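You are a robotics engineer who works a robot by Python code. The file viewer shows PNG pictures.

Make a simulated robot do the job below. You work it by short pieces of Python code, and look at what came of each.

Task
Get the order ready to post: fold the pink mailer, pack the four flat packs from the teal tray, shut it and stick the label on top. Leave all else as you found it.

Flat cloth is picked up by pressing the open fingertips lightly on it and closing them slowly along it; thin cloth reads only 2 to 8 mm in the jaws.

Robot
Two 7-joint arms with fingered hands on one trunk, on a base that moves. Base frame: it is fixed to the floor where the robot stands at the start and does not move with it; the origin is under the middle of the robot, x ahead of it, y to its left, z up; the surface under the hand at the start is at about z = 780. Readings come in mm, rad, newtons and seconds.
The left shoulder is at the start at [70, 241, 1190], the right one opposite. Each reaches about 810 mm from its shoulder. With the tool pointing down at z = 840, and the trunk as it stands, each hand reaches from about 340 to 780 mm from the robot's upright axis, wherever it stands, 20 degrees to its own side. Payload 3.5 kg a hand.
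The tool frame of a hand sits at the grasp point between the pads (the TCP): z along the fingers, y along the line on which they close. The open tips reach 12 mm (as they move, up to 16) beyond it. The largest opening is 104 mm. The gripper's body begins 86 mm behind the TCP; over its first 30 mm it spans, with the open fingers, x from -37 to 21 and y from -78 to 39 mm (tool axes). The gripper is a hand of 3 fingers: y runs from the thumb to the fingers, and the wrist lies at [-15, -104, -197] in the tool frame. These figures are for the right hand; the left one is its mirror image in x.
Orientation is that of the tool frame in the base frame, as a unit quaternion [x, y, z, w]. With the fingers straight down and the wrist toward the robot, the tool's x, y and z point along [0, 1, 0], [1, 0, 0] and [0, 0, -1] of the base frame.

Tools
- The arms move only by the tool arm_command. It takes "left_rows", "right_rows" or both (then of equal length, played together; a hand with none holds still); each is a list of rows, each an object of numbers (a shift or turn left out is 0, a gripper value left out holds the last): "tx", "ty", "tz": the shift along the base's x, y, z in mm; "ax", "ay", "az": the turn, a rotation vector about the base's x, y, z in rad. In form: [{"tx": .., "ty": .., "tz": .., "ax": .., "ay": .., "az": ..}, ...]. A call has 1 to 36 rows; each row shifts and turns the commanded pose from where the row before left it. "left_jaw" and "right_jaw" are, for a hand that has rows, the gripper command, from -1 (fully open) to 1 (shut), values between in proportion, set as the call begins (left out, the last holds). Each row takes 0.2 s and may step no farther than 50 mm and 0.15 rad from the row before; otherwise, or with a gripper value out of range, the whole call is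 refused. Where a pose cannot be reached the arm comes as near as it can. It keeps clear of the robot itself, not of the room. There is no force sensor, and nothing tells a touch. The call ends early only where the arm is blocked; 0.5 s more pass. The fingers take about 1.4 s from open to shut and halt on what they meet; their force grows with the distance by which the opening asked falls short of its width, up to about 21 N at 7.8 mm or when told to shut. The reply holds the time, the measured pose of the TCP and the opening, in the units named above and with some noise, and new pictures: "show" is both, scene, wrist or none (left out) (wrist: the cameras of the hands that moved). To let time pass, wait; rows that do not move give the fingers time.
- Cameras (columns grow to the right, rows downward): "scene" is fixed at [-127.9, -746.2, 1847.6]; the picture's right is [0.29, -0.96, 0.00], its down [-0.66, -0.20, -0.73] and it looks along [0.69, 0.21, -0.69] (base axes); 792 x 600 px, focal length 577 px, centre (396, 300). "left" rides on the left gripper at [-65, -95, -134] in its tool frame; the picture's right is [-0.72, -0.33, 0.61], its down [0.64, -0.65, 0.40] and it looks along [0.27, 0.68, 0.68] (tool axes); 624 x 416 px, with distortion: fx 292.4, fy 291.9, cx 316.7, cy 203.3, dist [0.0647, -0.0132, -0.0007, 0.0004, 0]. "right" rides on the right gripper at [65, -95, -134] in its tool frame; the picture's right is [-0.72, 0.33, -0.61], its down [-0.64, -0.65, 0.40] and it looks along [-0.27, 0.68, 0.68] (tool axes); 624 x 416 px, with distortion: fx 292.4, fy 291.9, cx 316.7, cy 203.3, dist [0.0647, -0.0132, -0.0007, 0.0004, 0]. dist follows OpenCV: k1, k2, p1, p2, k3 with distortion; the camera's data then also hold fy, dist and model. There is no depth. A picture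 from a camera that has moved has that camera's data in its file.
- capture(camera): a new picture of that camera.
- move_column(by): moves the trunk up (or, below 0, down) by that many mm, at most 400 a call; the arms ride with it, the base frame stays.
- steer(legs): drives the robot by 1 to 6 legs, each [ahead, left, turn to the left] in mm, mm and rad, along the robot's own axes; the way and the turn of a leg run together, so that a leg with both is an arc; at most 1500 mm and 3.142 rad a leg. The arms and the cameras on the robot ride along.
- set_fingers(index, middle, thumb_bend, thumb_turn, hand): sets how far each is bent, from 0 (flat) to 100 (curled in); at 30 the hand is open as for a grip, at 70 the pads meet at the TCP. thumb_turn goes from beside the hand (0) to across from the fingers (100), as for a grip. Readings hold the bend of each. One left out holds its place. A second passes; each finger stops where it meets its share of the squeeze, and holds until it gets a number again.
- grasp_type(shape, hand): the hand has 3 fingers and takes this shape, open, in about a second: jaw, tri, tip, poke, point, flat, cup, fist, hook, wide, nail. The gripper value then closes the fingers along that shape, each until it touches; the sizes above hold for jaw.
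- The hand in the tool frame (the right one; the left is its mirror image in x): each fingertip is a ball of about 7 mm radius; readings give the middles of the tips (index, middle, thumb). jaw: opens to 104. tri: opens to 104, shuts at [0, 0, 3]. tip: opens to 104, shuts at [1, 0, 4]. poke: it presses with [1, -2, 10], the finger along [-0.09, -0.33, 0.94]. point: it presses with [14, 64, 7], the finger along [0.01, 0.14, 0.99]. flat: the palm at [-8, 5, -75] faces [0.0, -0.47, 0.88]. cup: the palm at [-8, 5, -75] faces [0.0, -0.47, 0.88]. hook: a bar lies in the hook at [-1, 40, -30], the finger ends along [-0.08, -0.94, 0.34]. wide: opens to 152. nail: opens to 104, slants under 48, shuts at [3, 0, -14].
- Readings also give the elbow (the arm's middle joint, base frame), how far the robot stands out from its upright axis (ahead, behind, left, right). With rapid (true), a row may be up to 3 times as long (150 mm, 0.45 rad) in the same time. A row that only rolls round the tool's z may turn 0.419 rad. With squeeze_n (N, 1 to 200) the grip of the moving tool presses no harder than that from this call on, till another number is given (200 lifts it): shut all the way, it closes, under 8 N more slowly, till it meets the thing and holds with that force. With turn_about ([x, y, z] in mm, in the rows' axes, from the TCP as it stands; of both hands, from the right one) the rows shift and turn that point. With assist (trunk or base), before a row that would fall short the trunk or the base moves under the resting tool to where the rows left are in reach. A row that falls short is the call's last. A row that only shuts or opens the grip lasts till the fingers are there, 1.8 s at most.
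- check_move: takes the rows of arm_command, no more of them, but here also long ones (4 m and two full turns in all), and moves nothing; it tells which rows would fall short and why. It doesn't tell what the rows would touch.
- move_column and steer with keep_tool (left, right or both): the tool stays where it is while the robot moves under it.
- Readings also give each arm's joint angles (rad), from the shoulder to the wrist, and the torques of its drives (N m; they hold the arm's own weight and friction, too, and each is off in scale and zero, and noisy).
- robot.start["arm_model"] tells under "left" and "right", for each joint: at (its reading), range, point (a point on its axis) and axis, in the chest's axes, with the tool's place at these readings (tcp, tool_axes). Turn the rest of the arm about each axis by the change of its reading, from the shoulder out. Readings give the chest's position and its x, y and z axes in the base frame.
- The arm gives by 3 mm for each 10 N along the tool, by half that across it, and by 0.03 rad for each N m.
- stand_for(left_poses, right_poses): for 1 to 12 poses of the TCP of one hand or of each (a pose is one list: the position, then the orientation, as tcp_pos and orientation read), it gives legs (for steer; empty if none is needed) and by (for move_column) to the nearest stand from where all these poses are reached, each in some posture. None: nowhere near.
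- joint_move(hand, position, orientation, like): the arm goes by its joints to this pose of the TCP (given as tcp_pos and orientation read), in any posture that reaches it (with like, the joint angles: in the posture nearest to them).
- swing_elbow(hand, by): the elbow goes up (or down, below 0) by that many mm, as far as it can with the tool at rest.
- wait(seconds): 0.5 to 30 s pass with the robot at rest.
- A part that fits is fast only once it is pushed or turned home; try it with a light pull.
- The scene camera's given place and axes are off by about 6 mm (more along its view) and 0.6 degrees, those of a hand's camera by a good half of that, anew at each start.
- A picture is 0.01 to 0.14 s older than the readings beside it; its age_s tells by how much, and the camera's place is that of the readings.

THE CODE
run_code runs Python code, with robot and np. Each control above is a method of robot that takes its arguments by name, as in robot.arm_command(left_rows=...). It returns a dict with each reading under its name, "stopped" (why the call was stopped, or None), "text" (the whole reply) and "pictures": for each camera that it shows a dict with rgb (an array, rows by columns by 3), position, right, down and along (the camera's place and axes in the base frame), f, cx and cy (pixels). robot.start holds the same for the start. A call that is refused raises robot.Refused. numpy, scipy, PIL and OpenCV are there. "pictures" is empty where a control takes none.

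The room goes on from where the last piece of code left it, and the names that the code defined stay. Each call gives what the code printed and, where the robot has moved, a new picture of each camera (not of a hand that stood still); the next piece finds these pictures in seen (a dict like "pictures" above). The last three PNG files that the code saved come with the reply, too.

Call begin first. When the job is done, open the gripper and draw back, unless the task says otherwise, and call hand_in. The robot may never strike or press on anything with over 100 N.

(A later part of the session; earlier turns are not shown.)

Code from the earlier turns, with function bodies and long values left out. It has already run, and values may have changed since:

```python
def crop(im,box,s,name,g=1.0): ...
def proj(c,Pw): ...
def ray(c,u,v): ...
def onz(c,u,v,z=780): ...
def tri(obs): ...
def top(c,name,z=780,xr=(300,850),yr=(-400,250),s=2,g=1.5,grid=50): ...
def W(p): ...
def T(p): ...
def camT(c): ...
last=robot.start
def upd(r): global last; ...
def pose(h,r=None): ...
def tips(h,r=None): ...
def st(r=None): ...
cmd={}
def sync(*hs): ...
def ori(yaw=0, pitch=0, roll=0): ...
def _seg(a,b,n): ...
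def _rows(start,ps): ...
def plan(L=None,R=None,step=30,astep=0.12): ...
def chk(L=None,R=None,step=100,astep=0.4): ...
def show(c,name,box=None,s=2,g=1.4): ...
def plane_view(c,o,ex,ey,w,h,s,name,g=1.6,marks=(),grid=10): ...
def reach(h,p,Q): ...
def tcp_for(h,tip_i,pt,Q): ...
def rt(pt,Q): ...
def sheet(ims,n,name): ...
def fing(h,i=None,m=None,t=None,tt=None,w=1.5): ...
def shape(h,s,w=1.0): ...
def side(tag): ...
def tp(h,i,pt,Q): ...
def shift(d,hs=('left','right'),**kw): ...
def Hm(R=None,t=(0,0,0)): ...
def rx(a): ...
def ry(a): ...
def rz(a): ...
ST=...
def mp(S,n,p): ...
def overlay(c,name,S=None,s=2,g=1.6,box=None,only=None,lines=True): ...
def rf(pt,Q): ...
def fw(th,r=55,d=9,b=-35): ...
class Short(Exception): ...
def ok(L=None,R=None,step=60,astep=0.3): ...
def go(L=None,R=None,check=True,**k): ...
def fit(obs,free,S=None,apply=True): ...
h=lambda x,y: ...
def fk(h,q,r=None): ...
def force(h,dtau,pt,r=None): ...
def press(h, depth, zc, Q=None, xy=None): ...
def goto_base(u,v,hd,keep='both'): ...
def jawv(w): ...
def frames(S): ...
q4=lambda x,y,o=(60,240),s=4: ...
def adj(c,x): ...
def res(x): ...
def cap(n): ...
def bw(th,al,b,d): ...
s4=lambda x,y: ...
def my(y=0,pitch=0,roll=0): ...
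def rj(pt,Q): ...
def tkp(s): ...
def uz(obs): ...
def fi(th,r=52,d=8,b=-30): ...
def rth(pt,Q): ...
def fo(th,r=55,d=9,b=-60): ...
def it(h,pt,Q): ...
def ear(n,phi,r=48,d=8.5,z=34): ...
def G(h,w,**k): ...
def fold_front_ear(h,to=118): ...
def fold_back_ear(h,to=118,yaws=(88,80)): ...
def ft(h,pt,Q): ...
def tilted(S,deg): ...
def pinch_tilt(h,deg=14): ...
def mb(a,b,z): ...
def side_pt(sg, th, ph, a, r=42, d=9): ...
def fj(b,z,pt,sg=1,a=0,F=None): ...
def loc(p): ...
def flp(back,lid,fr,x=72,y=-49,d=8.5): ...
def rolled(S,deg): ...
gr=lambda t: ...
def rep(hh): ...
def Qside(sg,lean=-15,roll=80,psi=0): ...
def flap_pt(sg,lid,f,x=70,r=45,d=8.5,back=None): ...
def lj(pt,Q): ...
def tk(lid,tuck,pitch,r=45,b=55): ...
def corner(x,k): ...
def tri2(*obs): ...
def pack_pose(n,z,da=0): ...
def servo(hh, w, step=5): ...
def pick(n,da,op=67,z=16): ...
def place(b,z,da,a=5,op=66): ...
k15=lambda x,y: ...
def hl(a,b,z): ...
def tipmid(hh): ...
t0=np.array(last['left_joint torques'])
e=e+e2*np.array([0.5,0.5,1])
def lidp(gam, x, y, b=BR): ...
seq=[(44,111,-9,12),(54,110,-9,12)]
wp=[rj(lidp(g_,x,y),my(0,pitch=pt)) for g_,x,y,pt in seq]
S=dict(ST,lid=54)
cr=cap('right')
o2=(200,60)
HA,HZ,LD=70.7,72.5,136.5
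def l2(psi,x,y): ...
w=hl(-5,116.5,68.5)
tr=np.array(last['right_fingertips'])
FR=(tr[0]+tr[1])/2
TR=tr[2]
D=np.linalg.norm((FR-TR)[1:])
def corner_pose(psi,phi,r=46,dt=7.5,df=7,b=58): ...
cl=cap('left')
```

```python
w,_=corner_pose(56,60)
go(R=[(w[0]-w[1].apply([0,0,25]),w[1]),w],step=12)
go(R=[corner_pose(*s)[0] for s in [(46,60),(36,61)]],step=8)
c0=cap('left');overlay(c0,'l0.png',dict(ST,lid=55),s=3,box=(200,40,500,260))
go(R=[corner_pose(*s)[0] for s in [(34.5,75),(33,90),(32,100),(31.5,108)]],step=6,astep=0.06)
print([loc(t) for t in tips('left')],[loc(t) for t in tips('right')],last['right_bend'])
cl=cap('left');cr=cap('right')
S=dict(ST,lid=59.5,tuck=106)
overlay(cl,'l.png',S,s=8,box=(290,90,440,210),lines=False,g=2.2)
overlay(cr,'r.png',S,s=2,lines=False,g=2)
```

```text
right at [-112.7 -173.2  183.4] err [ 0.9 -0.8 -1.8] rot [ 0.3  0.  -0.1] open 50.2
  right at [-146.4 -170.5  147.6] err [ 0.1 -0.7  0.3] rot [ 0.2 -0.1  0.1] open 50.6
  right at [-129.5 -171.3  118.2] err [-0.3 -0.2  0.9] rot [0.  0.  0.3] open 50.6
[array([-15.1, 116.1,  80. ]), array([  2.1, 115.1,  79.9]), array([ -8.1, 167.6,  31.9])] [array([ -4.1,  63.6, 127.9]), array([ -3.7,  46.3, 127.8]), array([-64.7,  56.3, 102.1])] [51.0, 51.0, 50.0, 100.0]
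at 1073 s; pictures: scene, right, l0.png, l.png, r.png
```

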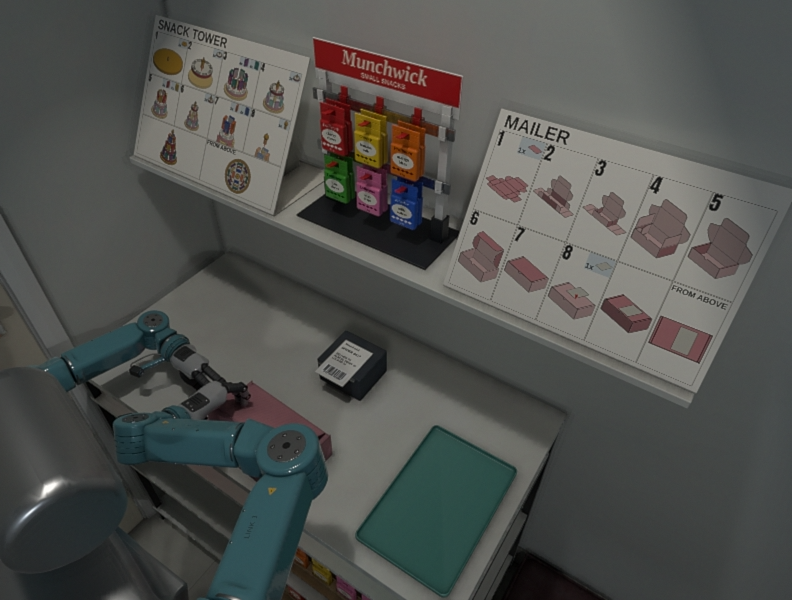

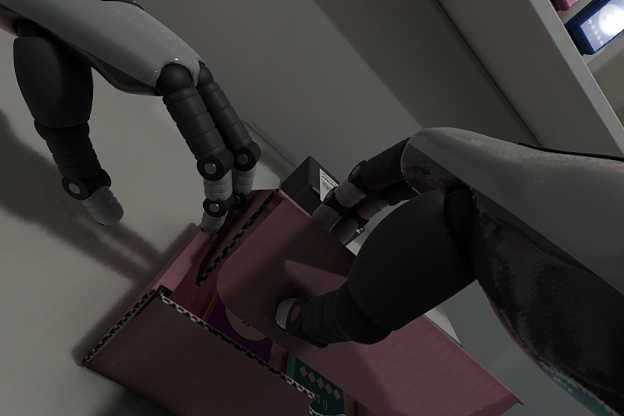

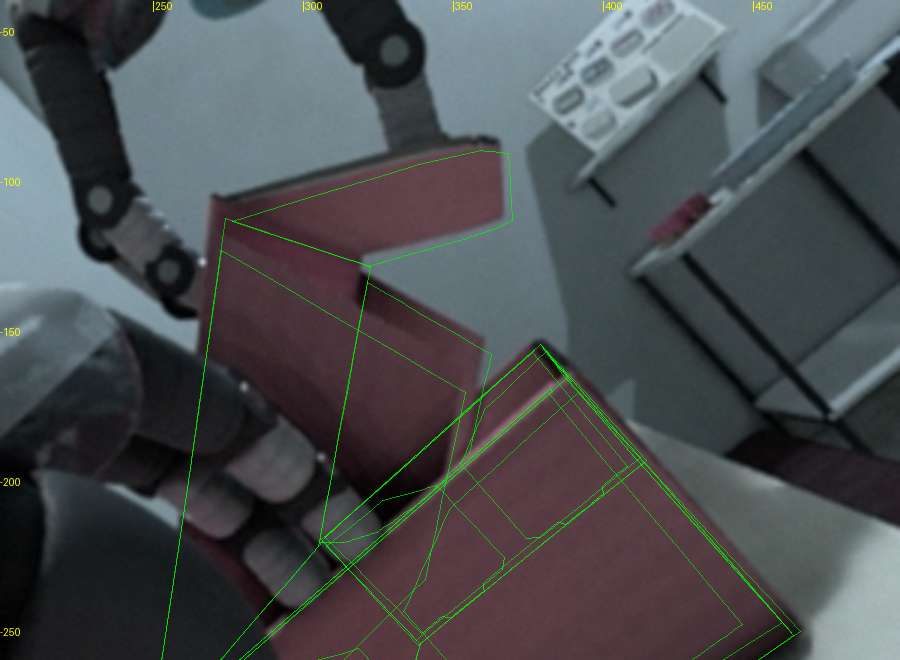

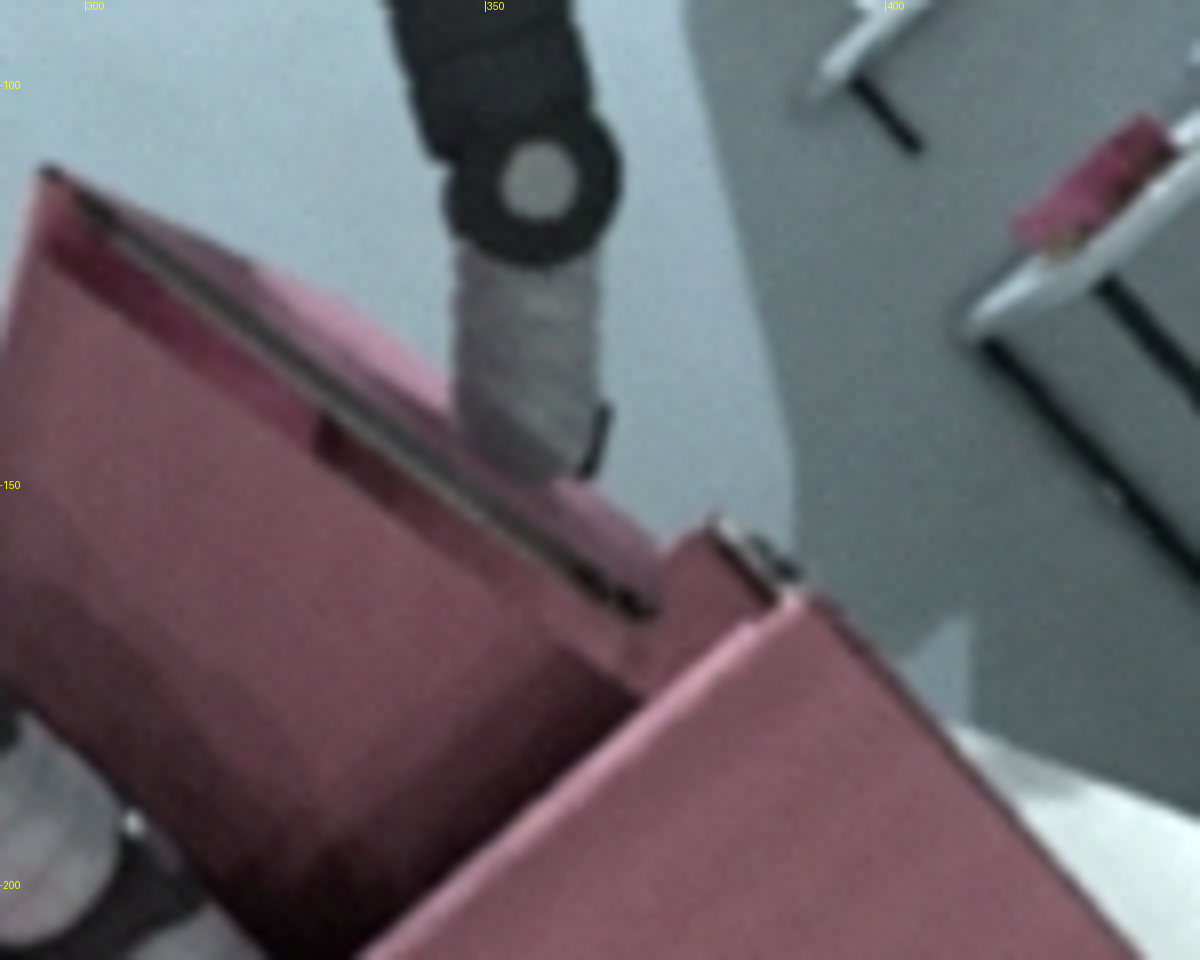

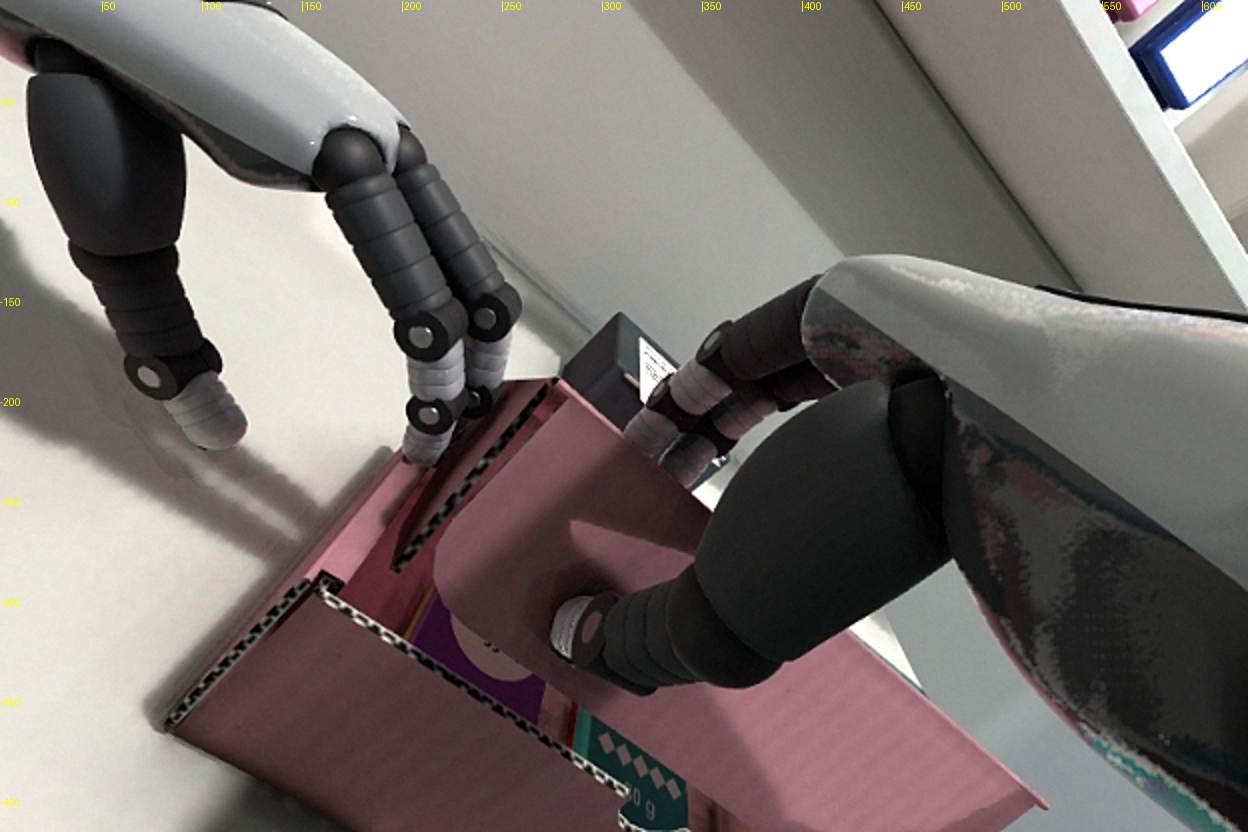

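```python
go(R=[corner_pose(28,106,df=6)[0],corner_pose(24,104,r=43,df=4.5)[0]],step=5,astep=0.06)
print([loc(t) for t in tips('right')],last['right_bend'])
cl=cap('left');cr=cap('right')
overlay(cl,'l.png',S,s=8,box=(290,90,440,210),lines=False,g=2.2)
overlay(cr,'r.png',S,s=2,lines=False,g=2)
```

```text
right at [-137.1 -169.5  105.2] err [-2.7  1.2  1.5] rot [ 0.2 -0.7  0.4] open 51.0
[array([-11.4,  64.3, 115.7]), array([-10.7,  47.1, 115.6]), array([-72. ,  60.1,  88.7])] [50.0, 50.0, 51.0, 100.0]
at 1075 s; pictures: scene, right, l.png, r.png
```

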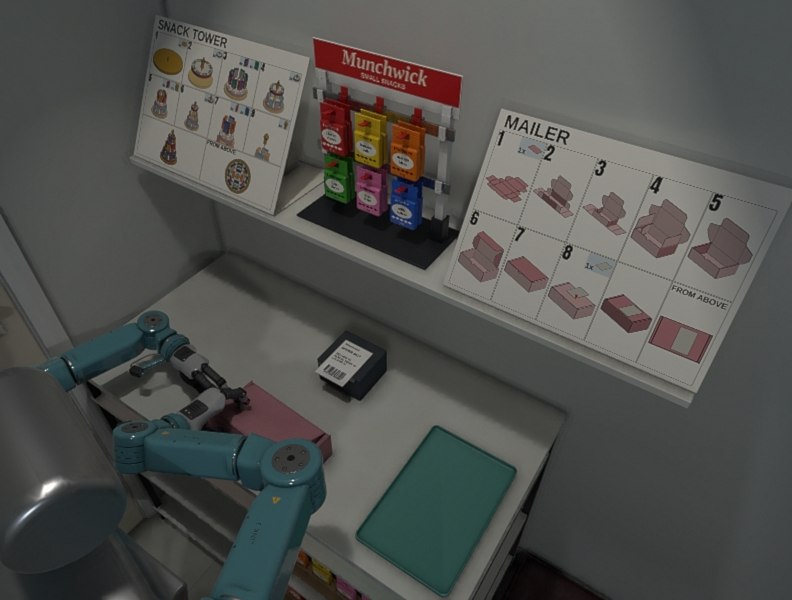

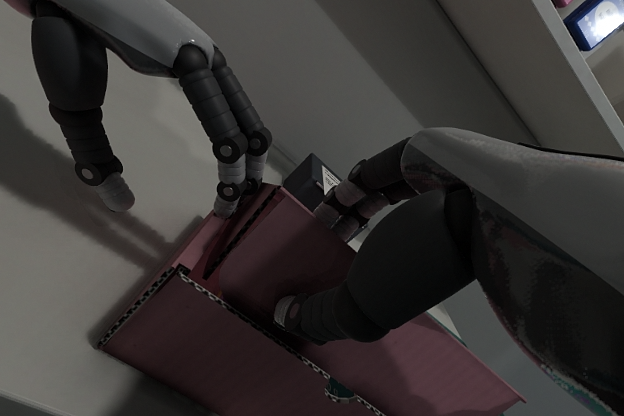

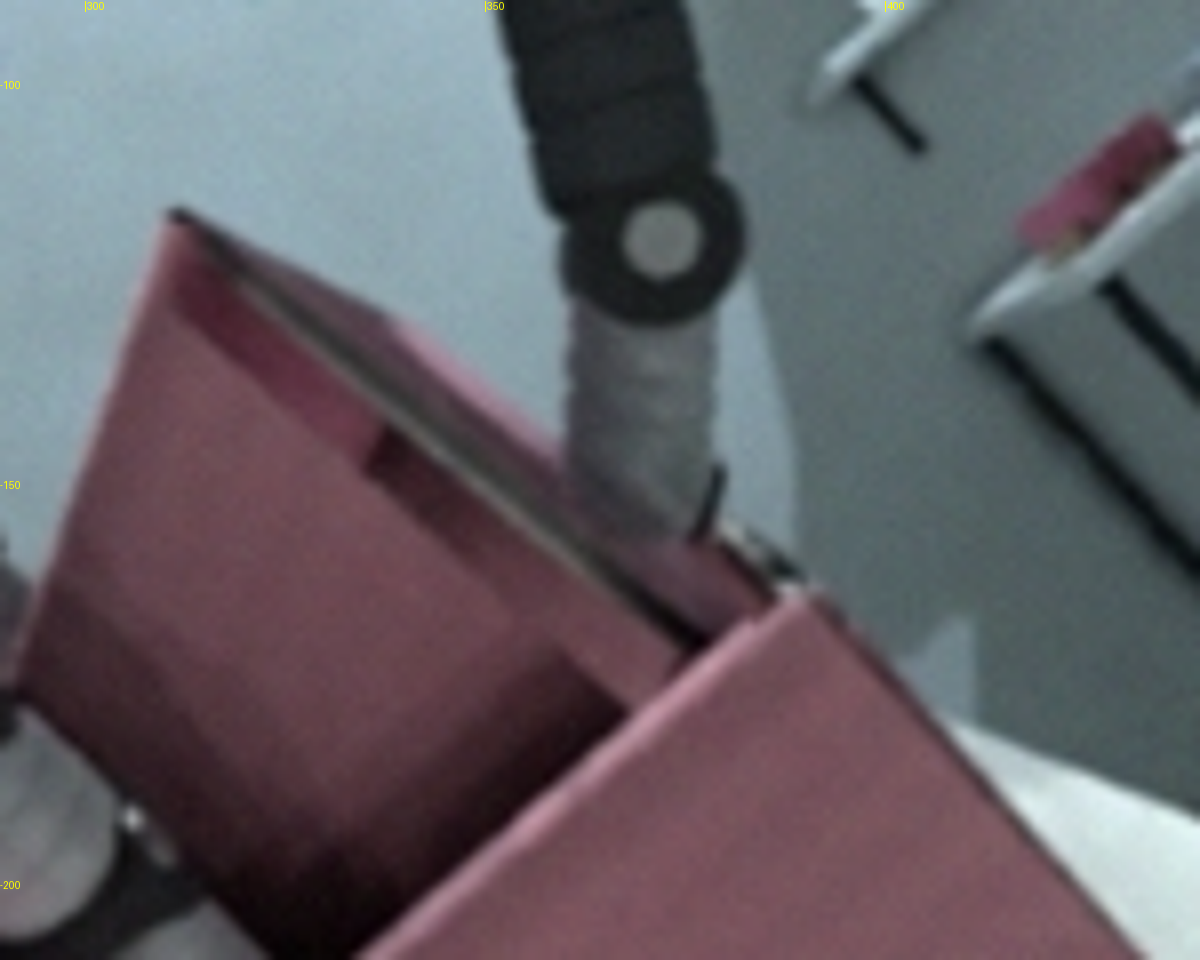

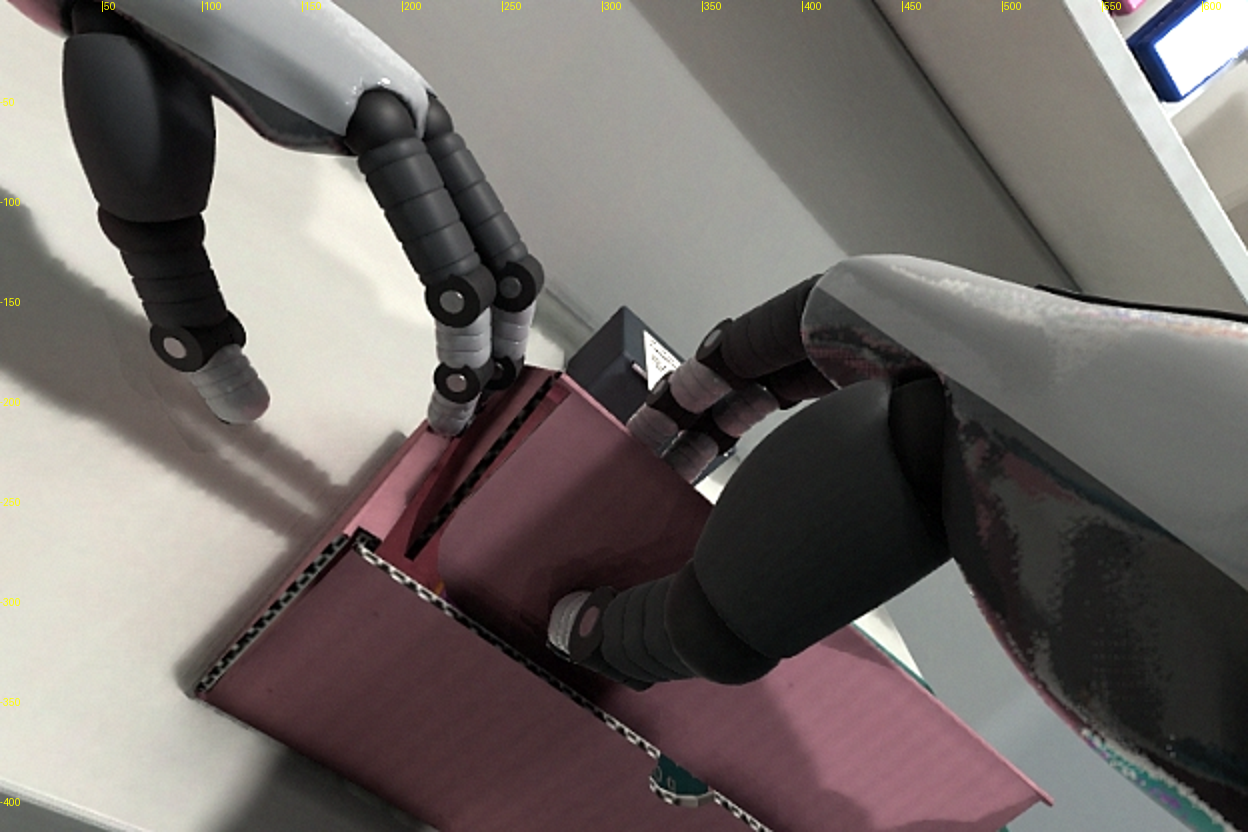

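```python
import inspect
print(ST, FR, TR)
st()
for n in ['scene','left','right']:
    c=cap(n)
    from PIL import Image
    Image.fromarray(c['rgb']).resize((c['rgb'].shape[1]*2,c['rgb'].shape[0]*2),Image.LANCZOS).save(f'{n}.png')
```

```text
{'u': -99.2, 'v': -231.1, 'yaw': -4.5, 'z': 1.5, 'front': 89, 'back': 89, 'lid': -38, 'tuck': 65, 'efl': 94, 'efr': 93, 'ebl': 95, 'ebr': 95, 'fl': 91, 'fr': 92, 'sl': 90, 'sr': 90, 'pl': 90, 'pr': 90, 'il': 90, 'ir': 90, 'pitch': 0, 'roll': 0} [-2.4 31.8  4.2] [  0.6 -33.3   3.2]
t 1074.7 stopped None robot [-605.3 -299. ] -15.5 chest [-526.1 -301.1  323.2]
left [-96.5 -87.7  58.6] y [-0.07, -0.72, 0.69] z [-0.05, -0.69, -0.72] jaw open 55.1 elb [-336.3  149.   177. ] q [1.0, 0.83, -0.84, 1.18, 2.49, -1.45, -1.68]
   tips [[-105.5, -115.0, 78.8], [-88.1, -116.5, 79.8], [-94.2, -63.4, 31.8]] bend [49.0, 49.0, 49.0, 100.0]
right [-137.1 -169.5  105.2] y [0.9, -0.07, 0.43] z [0.42, -0.03, -0.91] jaw open 51.0 elb [-227.  -434.9  263.5] q [1.62, -0.26, -1.71, 1.71, 0.38, -1.97, 1.88]
   tips [[-105.5, -166.1, 115.7], [-106.2, -183.3, 115.6], [-166.3, -165.5, 88.7]] bend [50.0, 50.0, 51.0, 100.0]
at 1075 s; pictures: scene.png, left.png, right.png
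```

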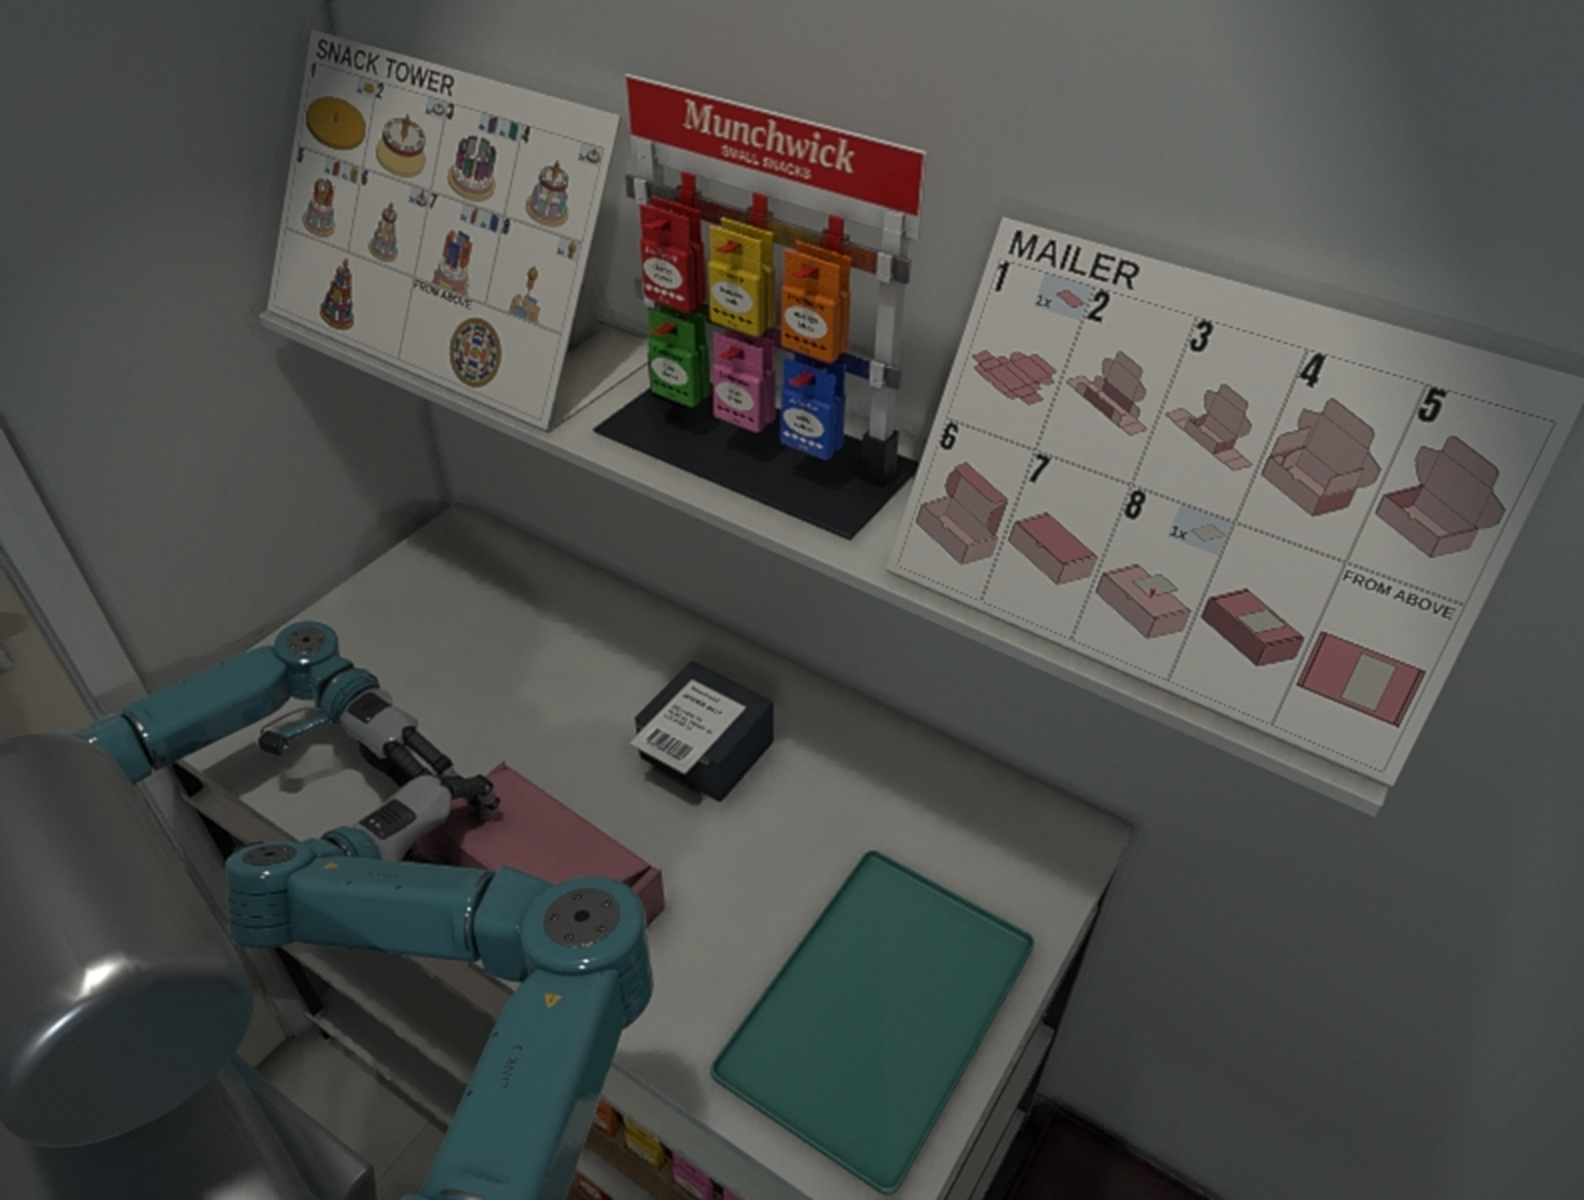

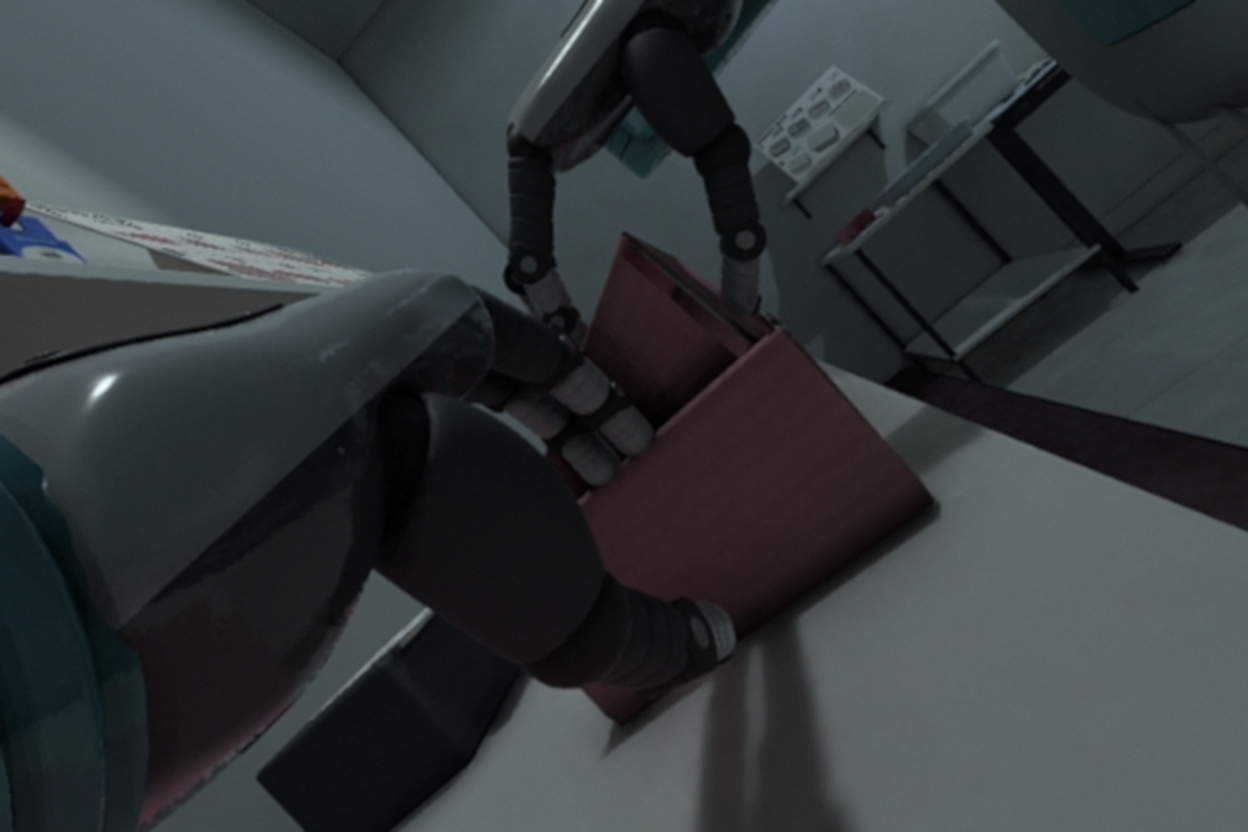

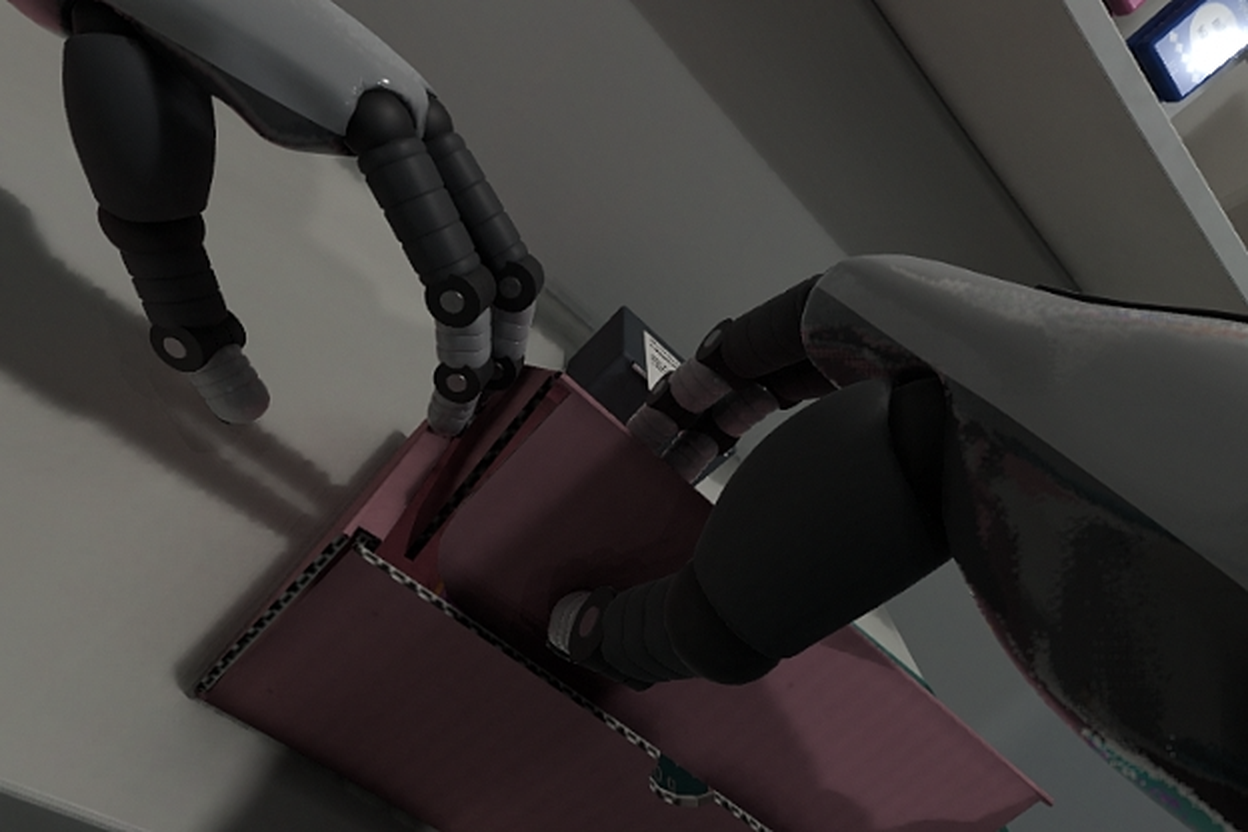

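```python
p0,Q0=pose('right')
w,info=corner_pose(23,104,r=43,df=4.5);print(info)
go(R=w,quiet=True);rep('right')
fing('right',t=32,w=0);rep('right')
xf=info[0];print('xf',xf)
def fpose(psi,x,pitch,df=5,b=58):
    Q=my(0,pitch=pitch);a,z=l2(psi,x,-df);return (mb(a,b,z)-Q.apply(FR),Q)
go(R=[fpose(p,xf,pt) for p,pt in [(20,28),(17,26),(14,24)]],step=6,quiet=True);rep('right');rep('left')
for n in ['left','right']:
    overlay(cap(n),f'{n}.png',lines=False,g=1.7)
```

```text
(np.float64(89.50047703321002), np.float64(25.47411150966197), array([-69.1,  84.5]))
[array([-10.7,  65.4, 114.7]), array([-10. ,  48.2, 114.5]), array([-71.7,  59.4,  86.7])] [50.0, 50.0, 52.0, 100.0] 51.0
[array([ -9. ,  65.1, 114.2]), array([ -8.9,  47. , 114.1]), array([-92.2,  53.4,  75.4])] [50.0, 50.0, 34.0, 100.0] 77.1
xf 89.50047703321002
[array([-14.6,  65.7, 100.5]), array([-13.6,  49.2, 102.3]), array([-97.5,  56.1,  64.8])] [50.0, 50.0, 34.0, 100.0] 76.4
[array([-14.5, 114. ,  79.1]), array([  2.4, 114.8,  80.2]), array([ -8. , 165.6,  31.5])] [50.0, 50.0, 49.0, 100.0] 54.6
at 1078 s; pictures: scene, right, left.png, right.png
```

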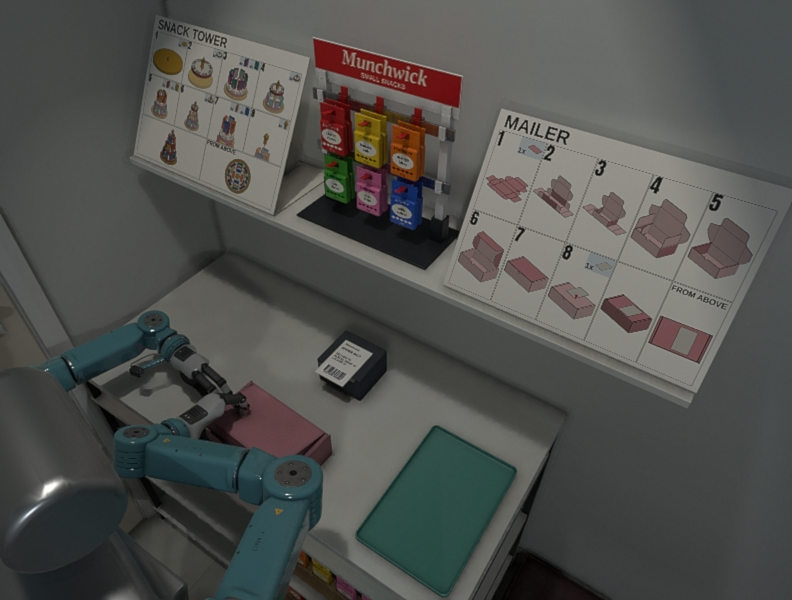

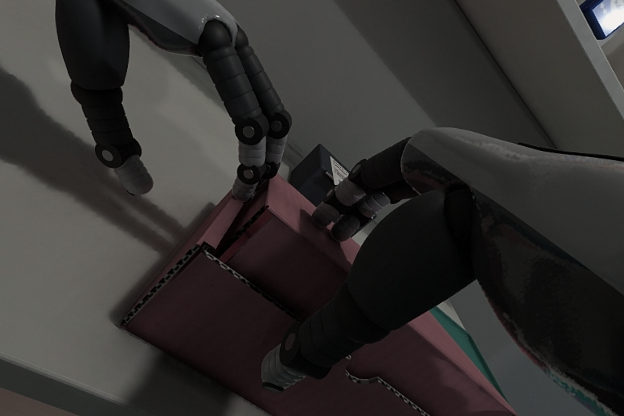

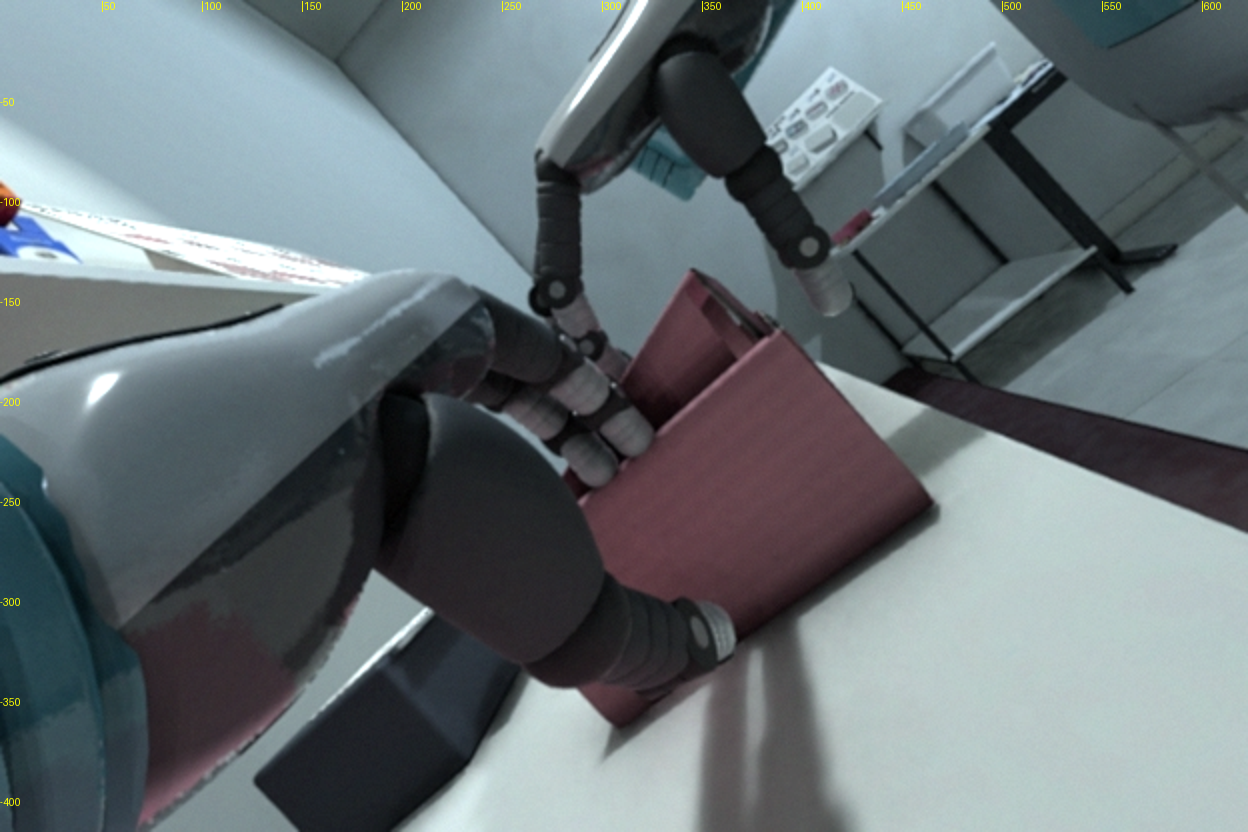

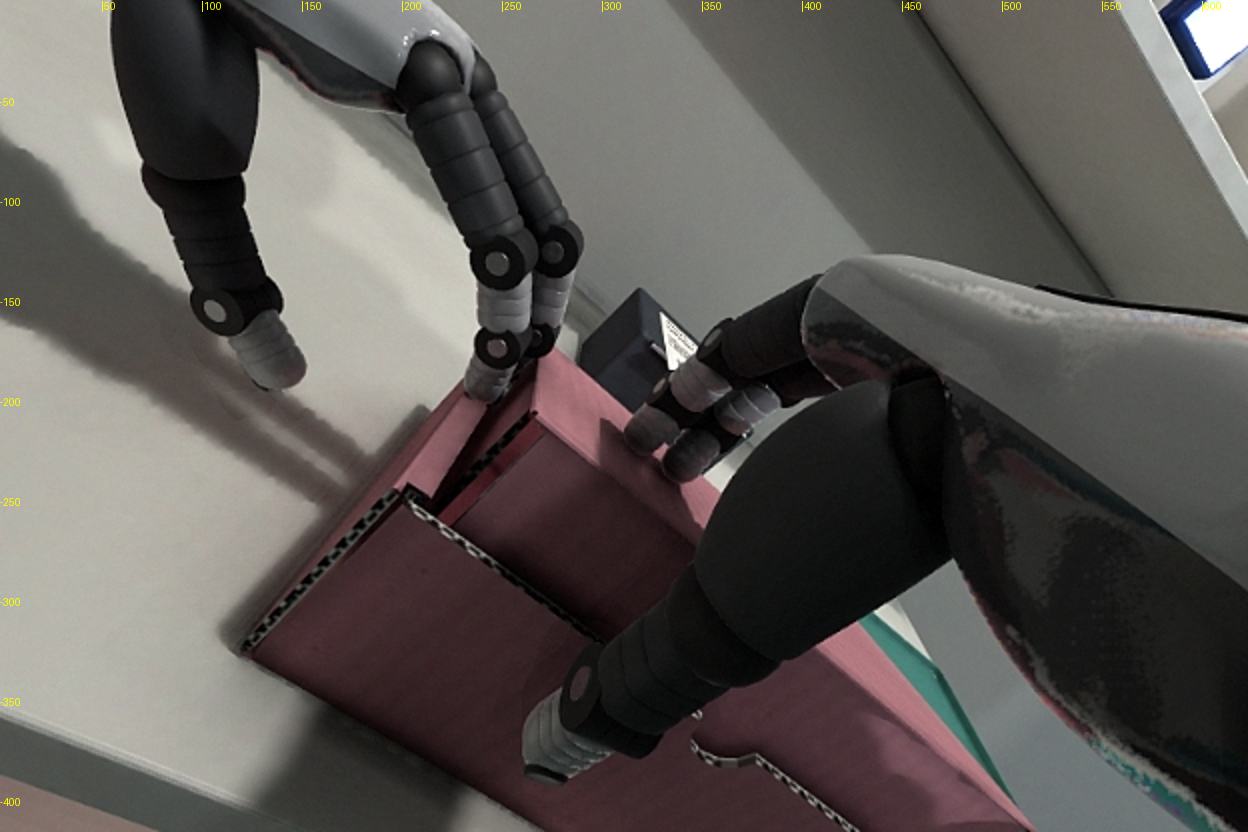

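```python
t0=np.array(last['right_torques']) if 'right_torques' in last else None
print([k for k in last if 'right' in k])
go(R=[fpose(p,xf+1,pt) for p,pt in [(11,22),(8,20),(5,18)]],step=6,quiet=True);rep('right');rep('left')
if t0 is not None: print(np.array(last['right_torques'])-t0)
for n in ['left','right']:
    overlay(cap(n),f'{n}.png',lines=False,g=1.7)
```

```text
['right_tcp_pos', 'right_orientation', 'right_opening', 'right_shape', 'right_bend', 'right_fingertips', 'right_joint angles', 'right_joint torques', 'right_elbow', "right joints allow a turn about the tool's z of"]
[array([-18.3,  66.3,  85.3]), array([-15.4,  49.9,  86.5]), array([-104.8,   56.3,   59.1])] [50.0, 49.0, 34.0, 100.0] 76.3
[array([-14.8, 115.6,  78.9]), array([  2. , 115.5,  79.3]), array([ -8. , 167.5,  31.6])] [49.0, 49.0, 49.0, 100.0] 54.7
at 1079 s; pictures: scene, right, left.png, right.png
```

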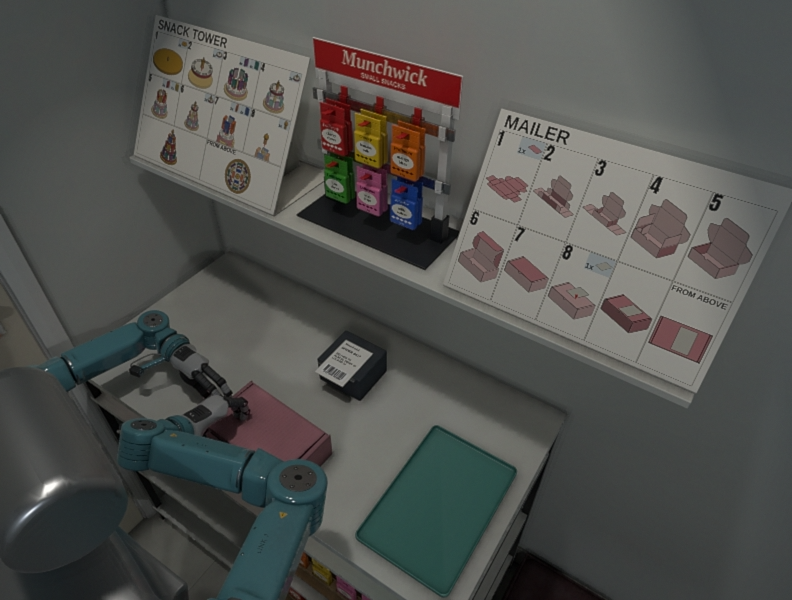

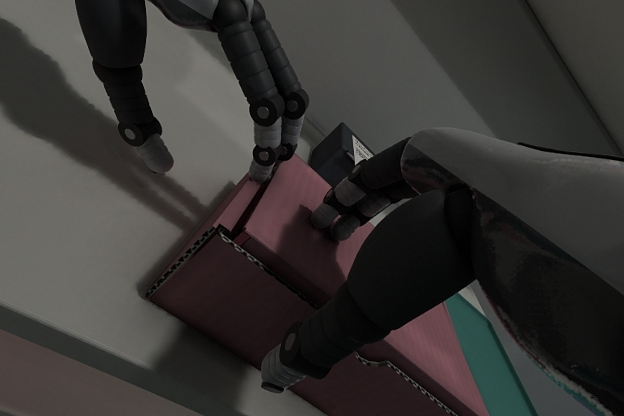

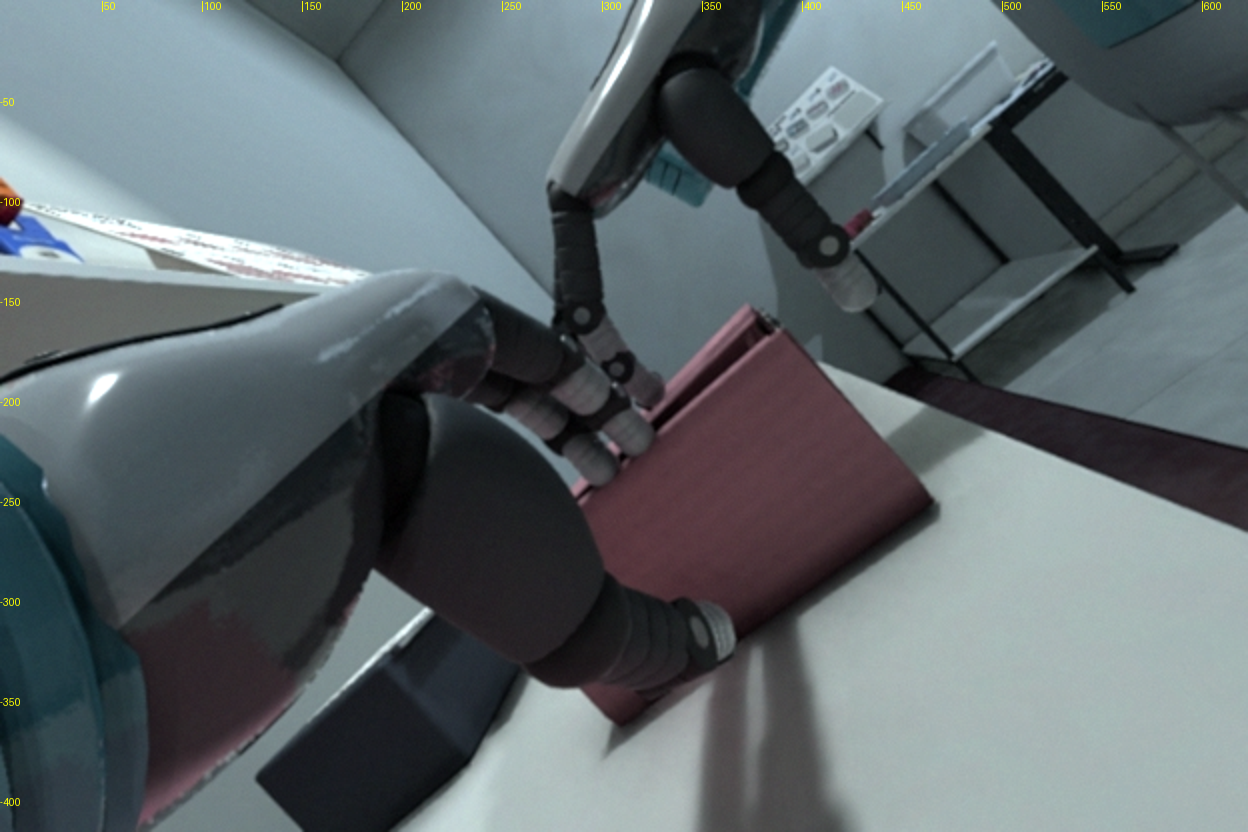

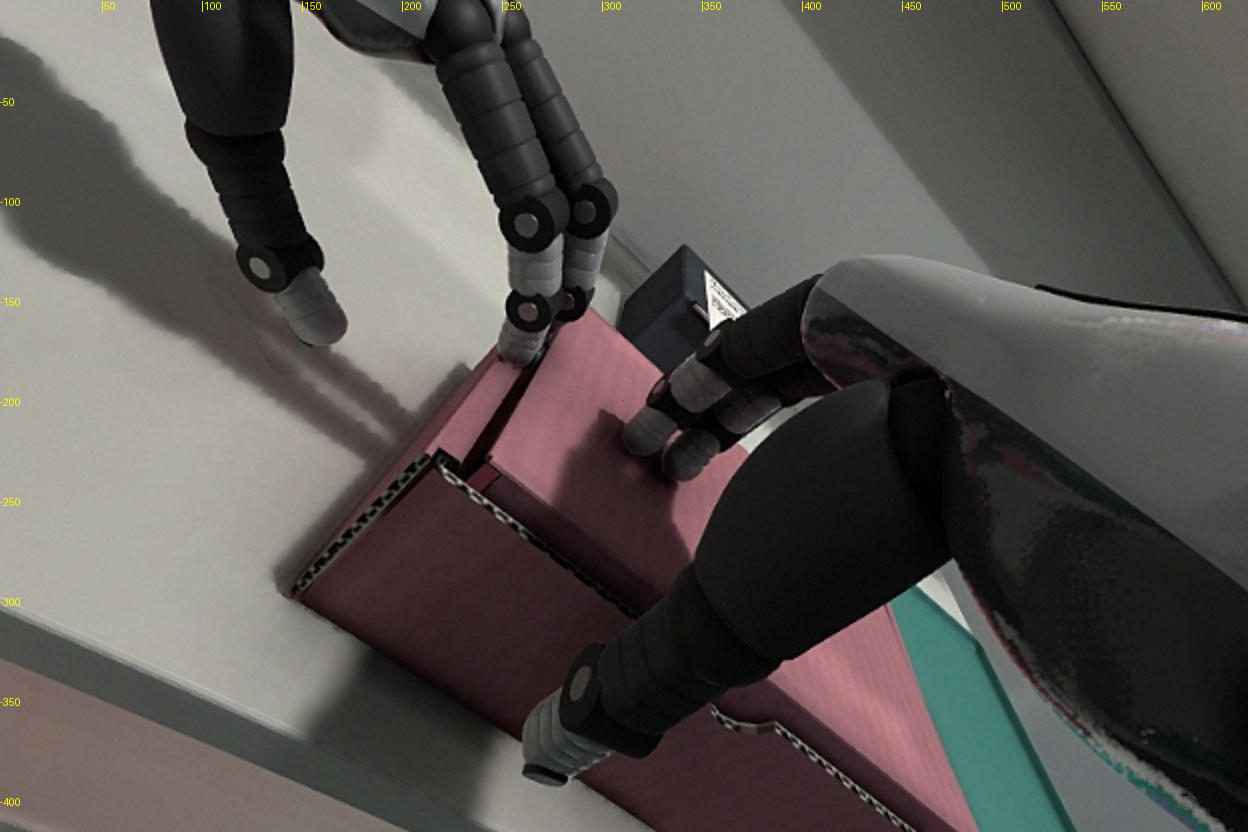

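```python
t0=np.array(last['right_joint torques'])
go(R=[fpose(p,xf+1,pt) for p,pt in [(2,18),(0,18)]],step=4,quiet=True);rep('right')
print(np.round(np.array(last['right_joint torques'])-t0,2))
go(R=[fpose(p,xf+1,pt) for p,pt in [(-2.5,18)]],step=3,quiet=True);rep('right')
print(np.round(np.array(last['right_joint torques'])-t0,2))
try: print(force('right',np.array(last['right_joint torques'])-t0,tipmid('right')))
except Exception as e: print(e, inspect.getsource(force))
for n in ['left','right']:
    overlay(cap(n),f'{n}.png',lines=False,g=1.7)
```

```text
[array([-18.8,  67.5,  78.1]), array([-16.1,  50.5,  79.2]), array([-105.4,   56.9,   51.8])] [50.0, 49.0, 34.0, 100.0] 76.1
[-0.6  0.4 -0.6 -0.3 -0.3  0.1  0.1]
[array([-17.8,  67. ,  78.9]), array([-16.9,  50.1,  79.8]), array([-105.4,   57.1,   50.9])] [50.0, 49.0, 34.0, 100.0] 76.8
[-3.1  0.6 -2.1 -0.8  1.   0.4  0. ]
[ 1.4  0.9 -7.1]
at 1081 s; pictures: scene, right, left.png, right.png
```

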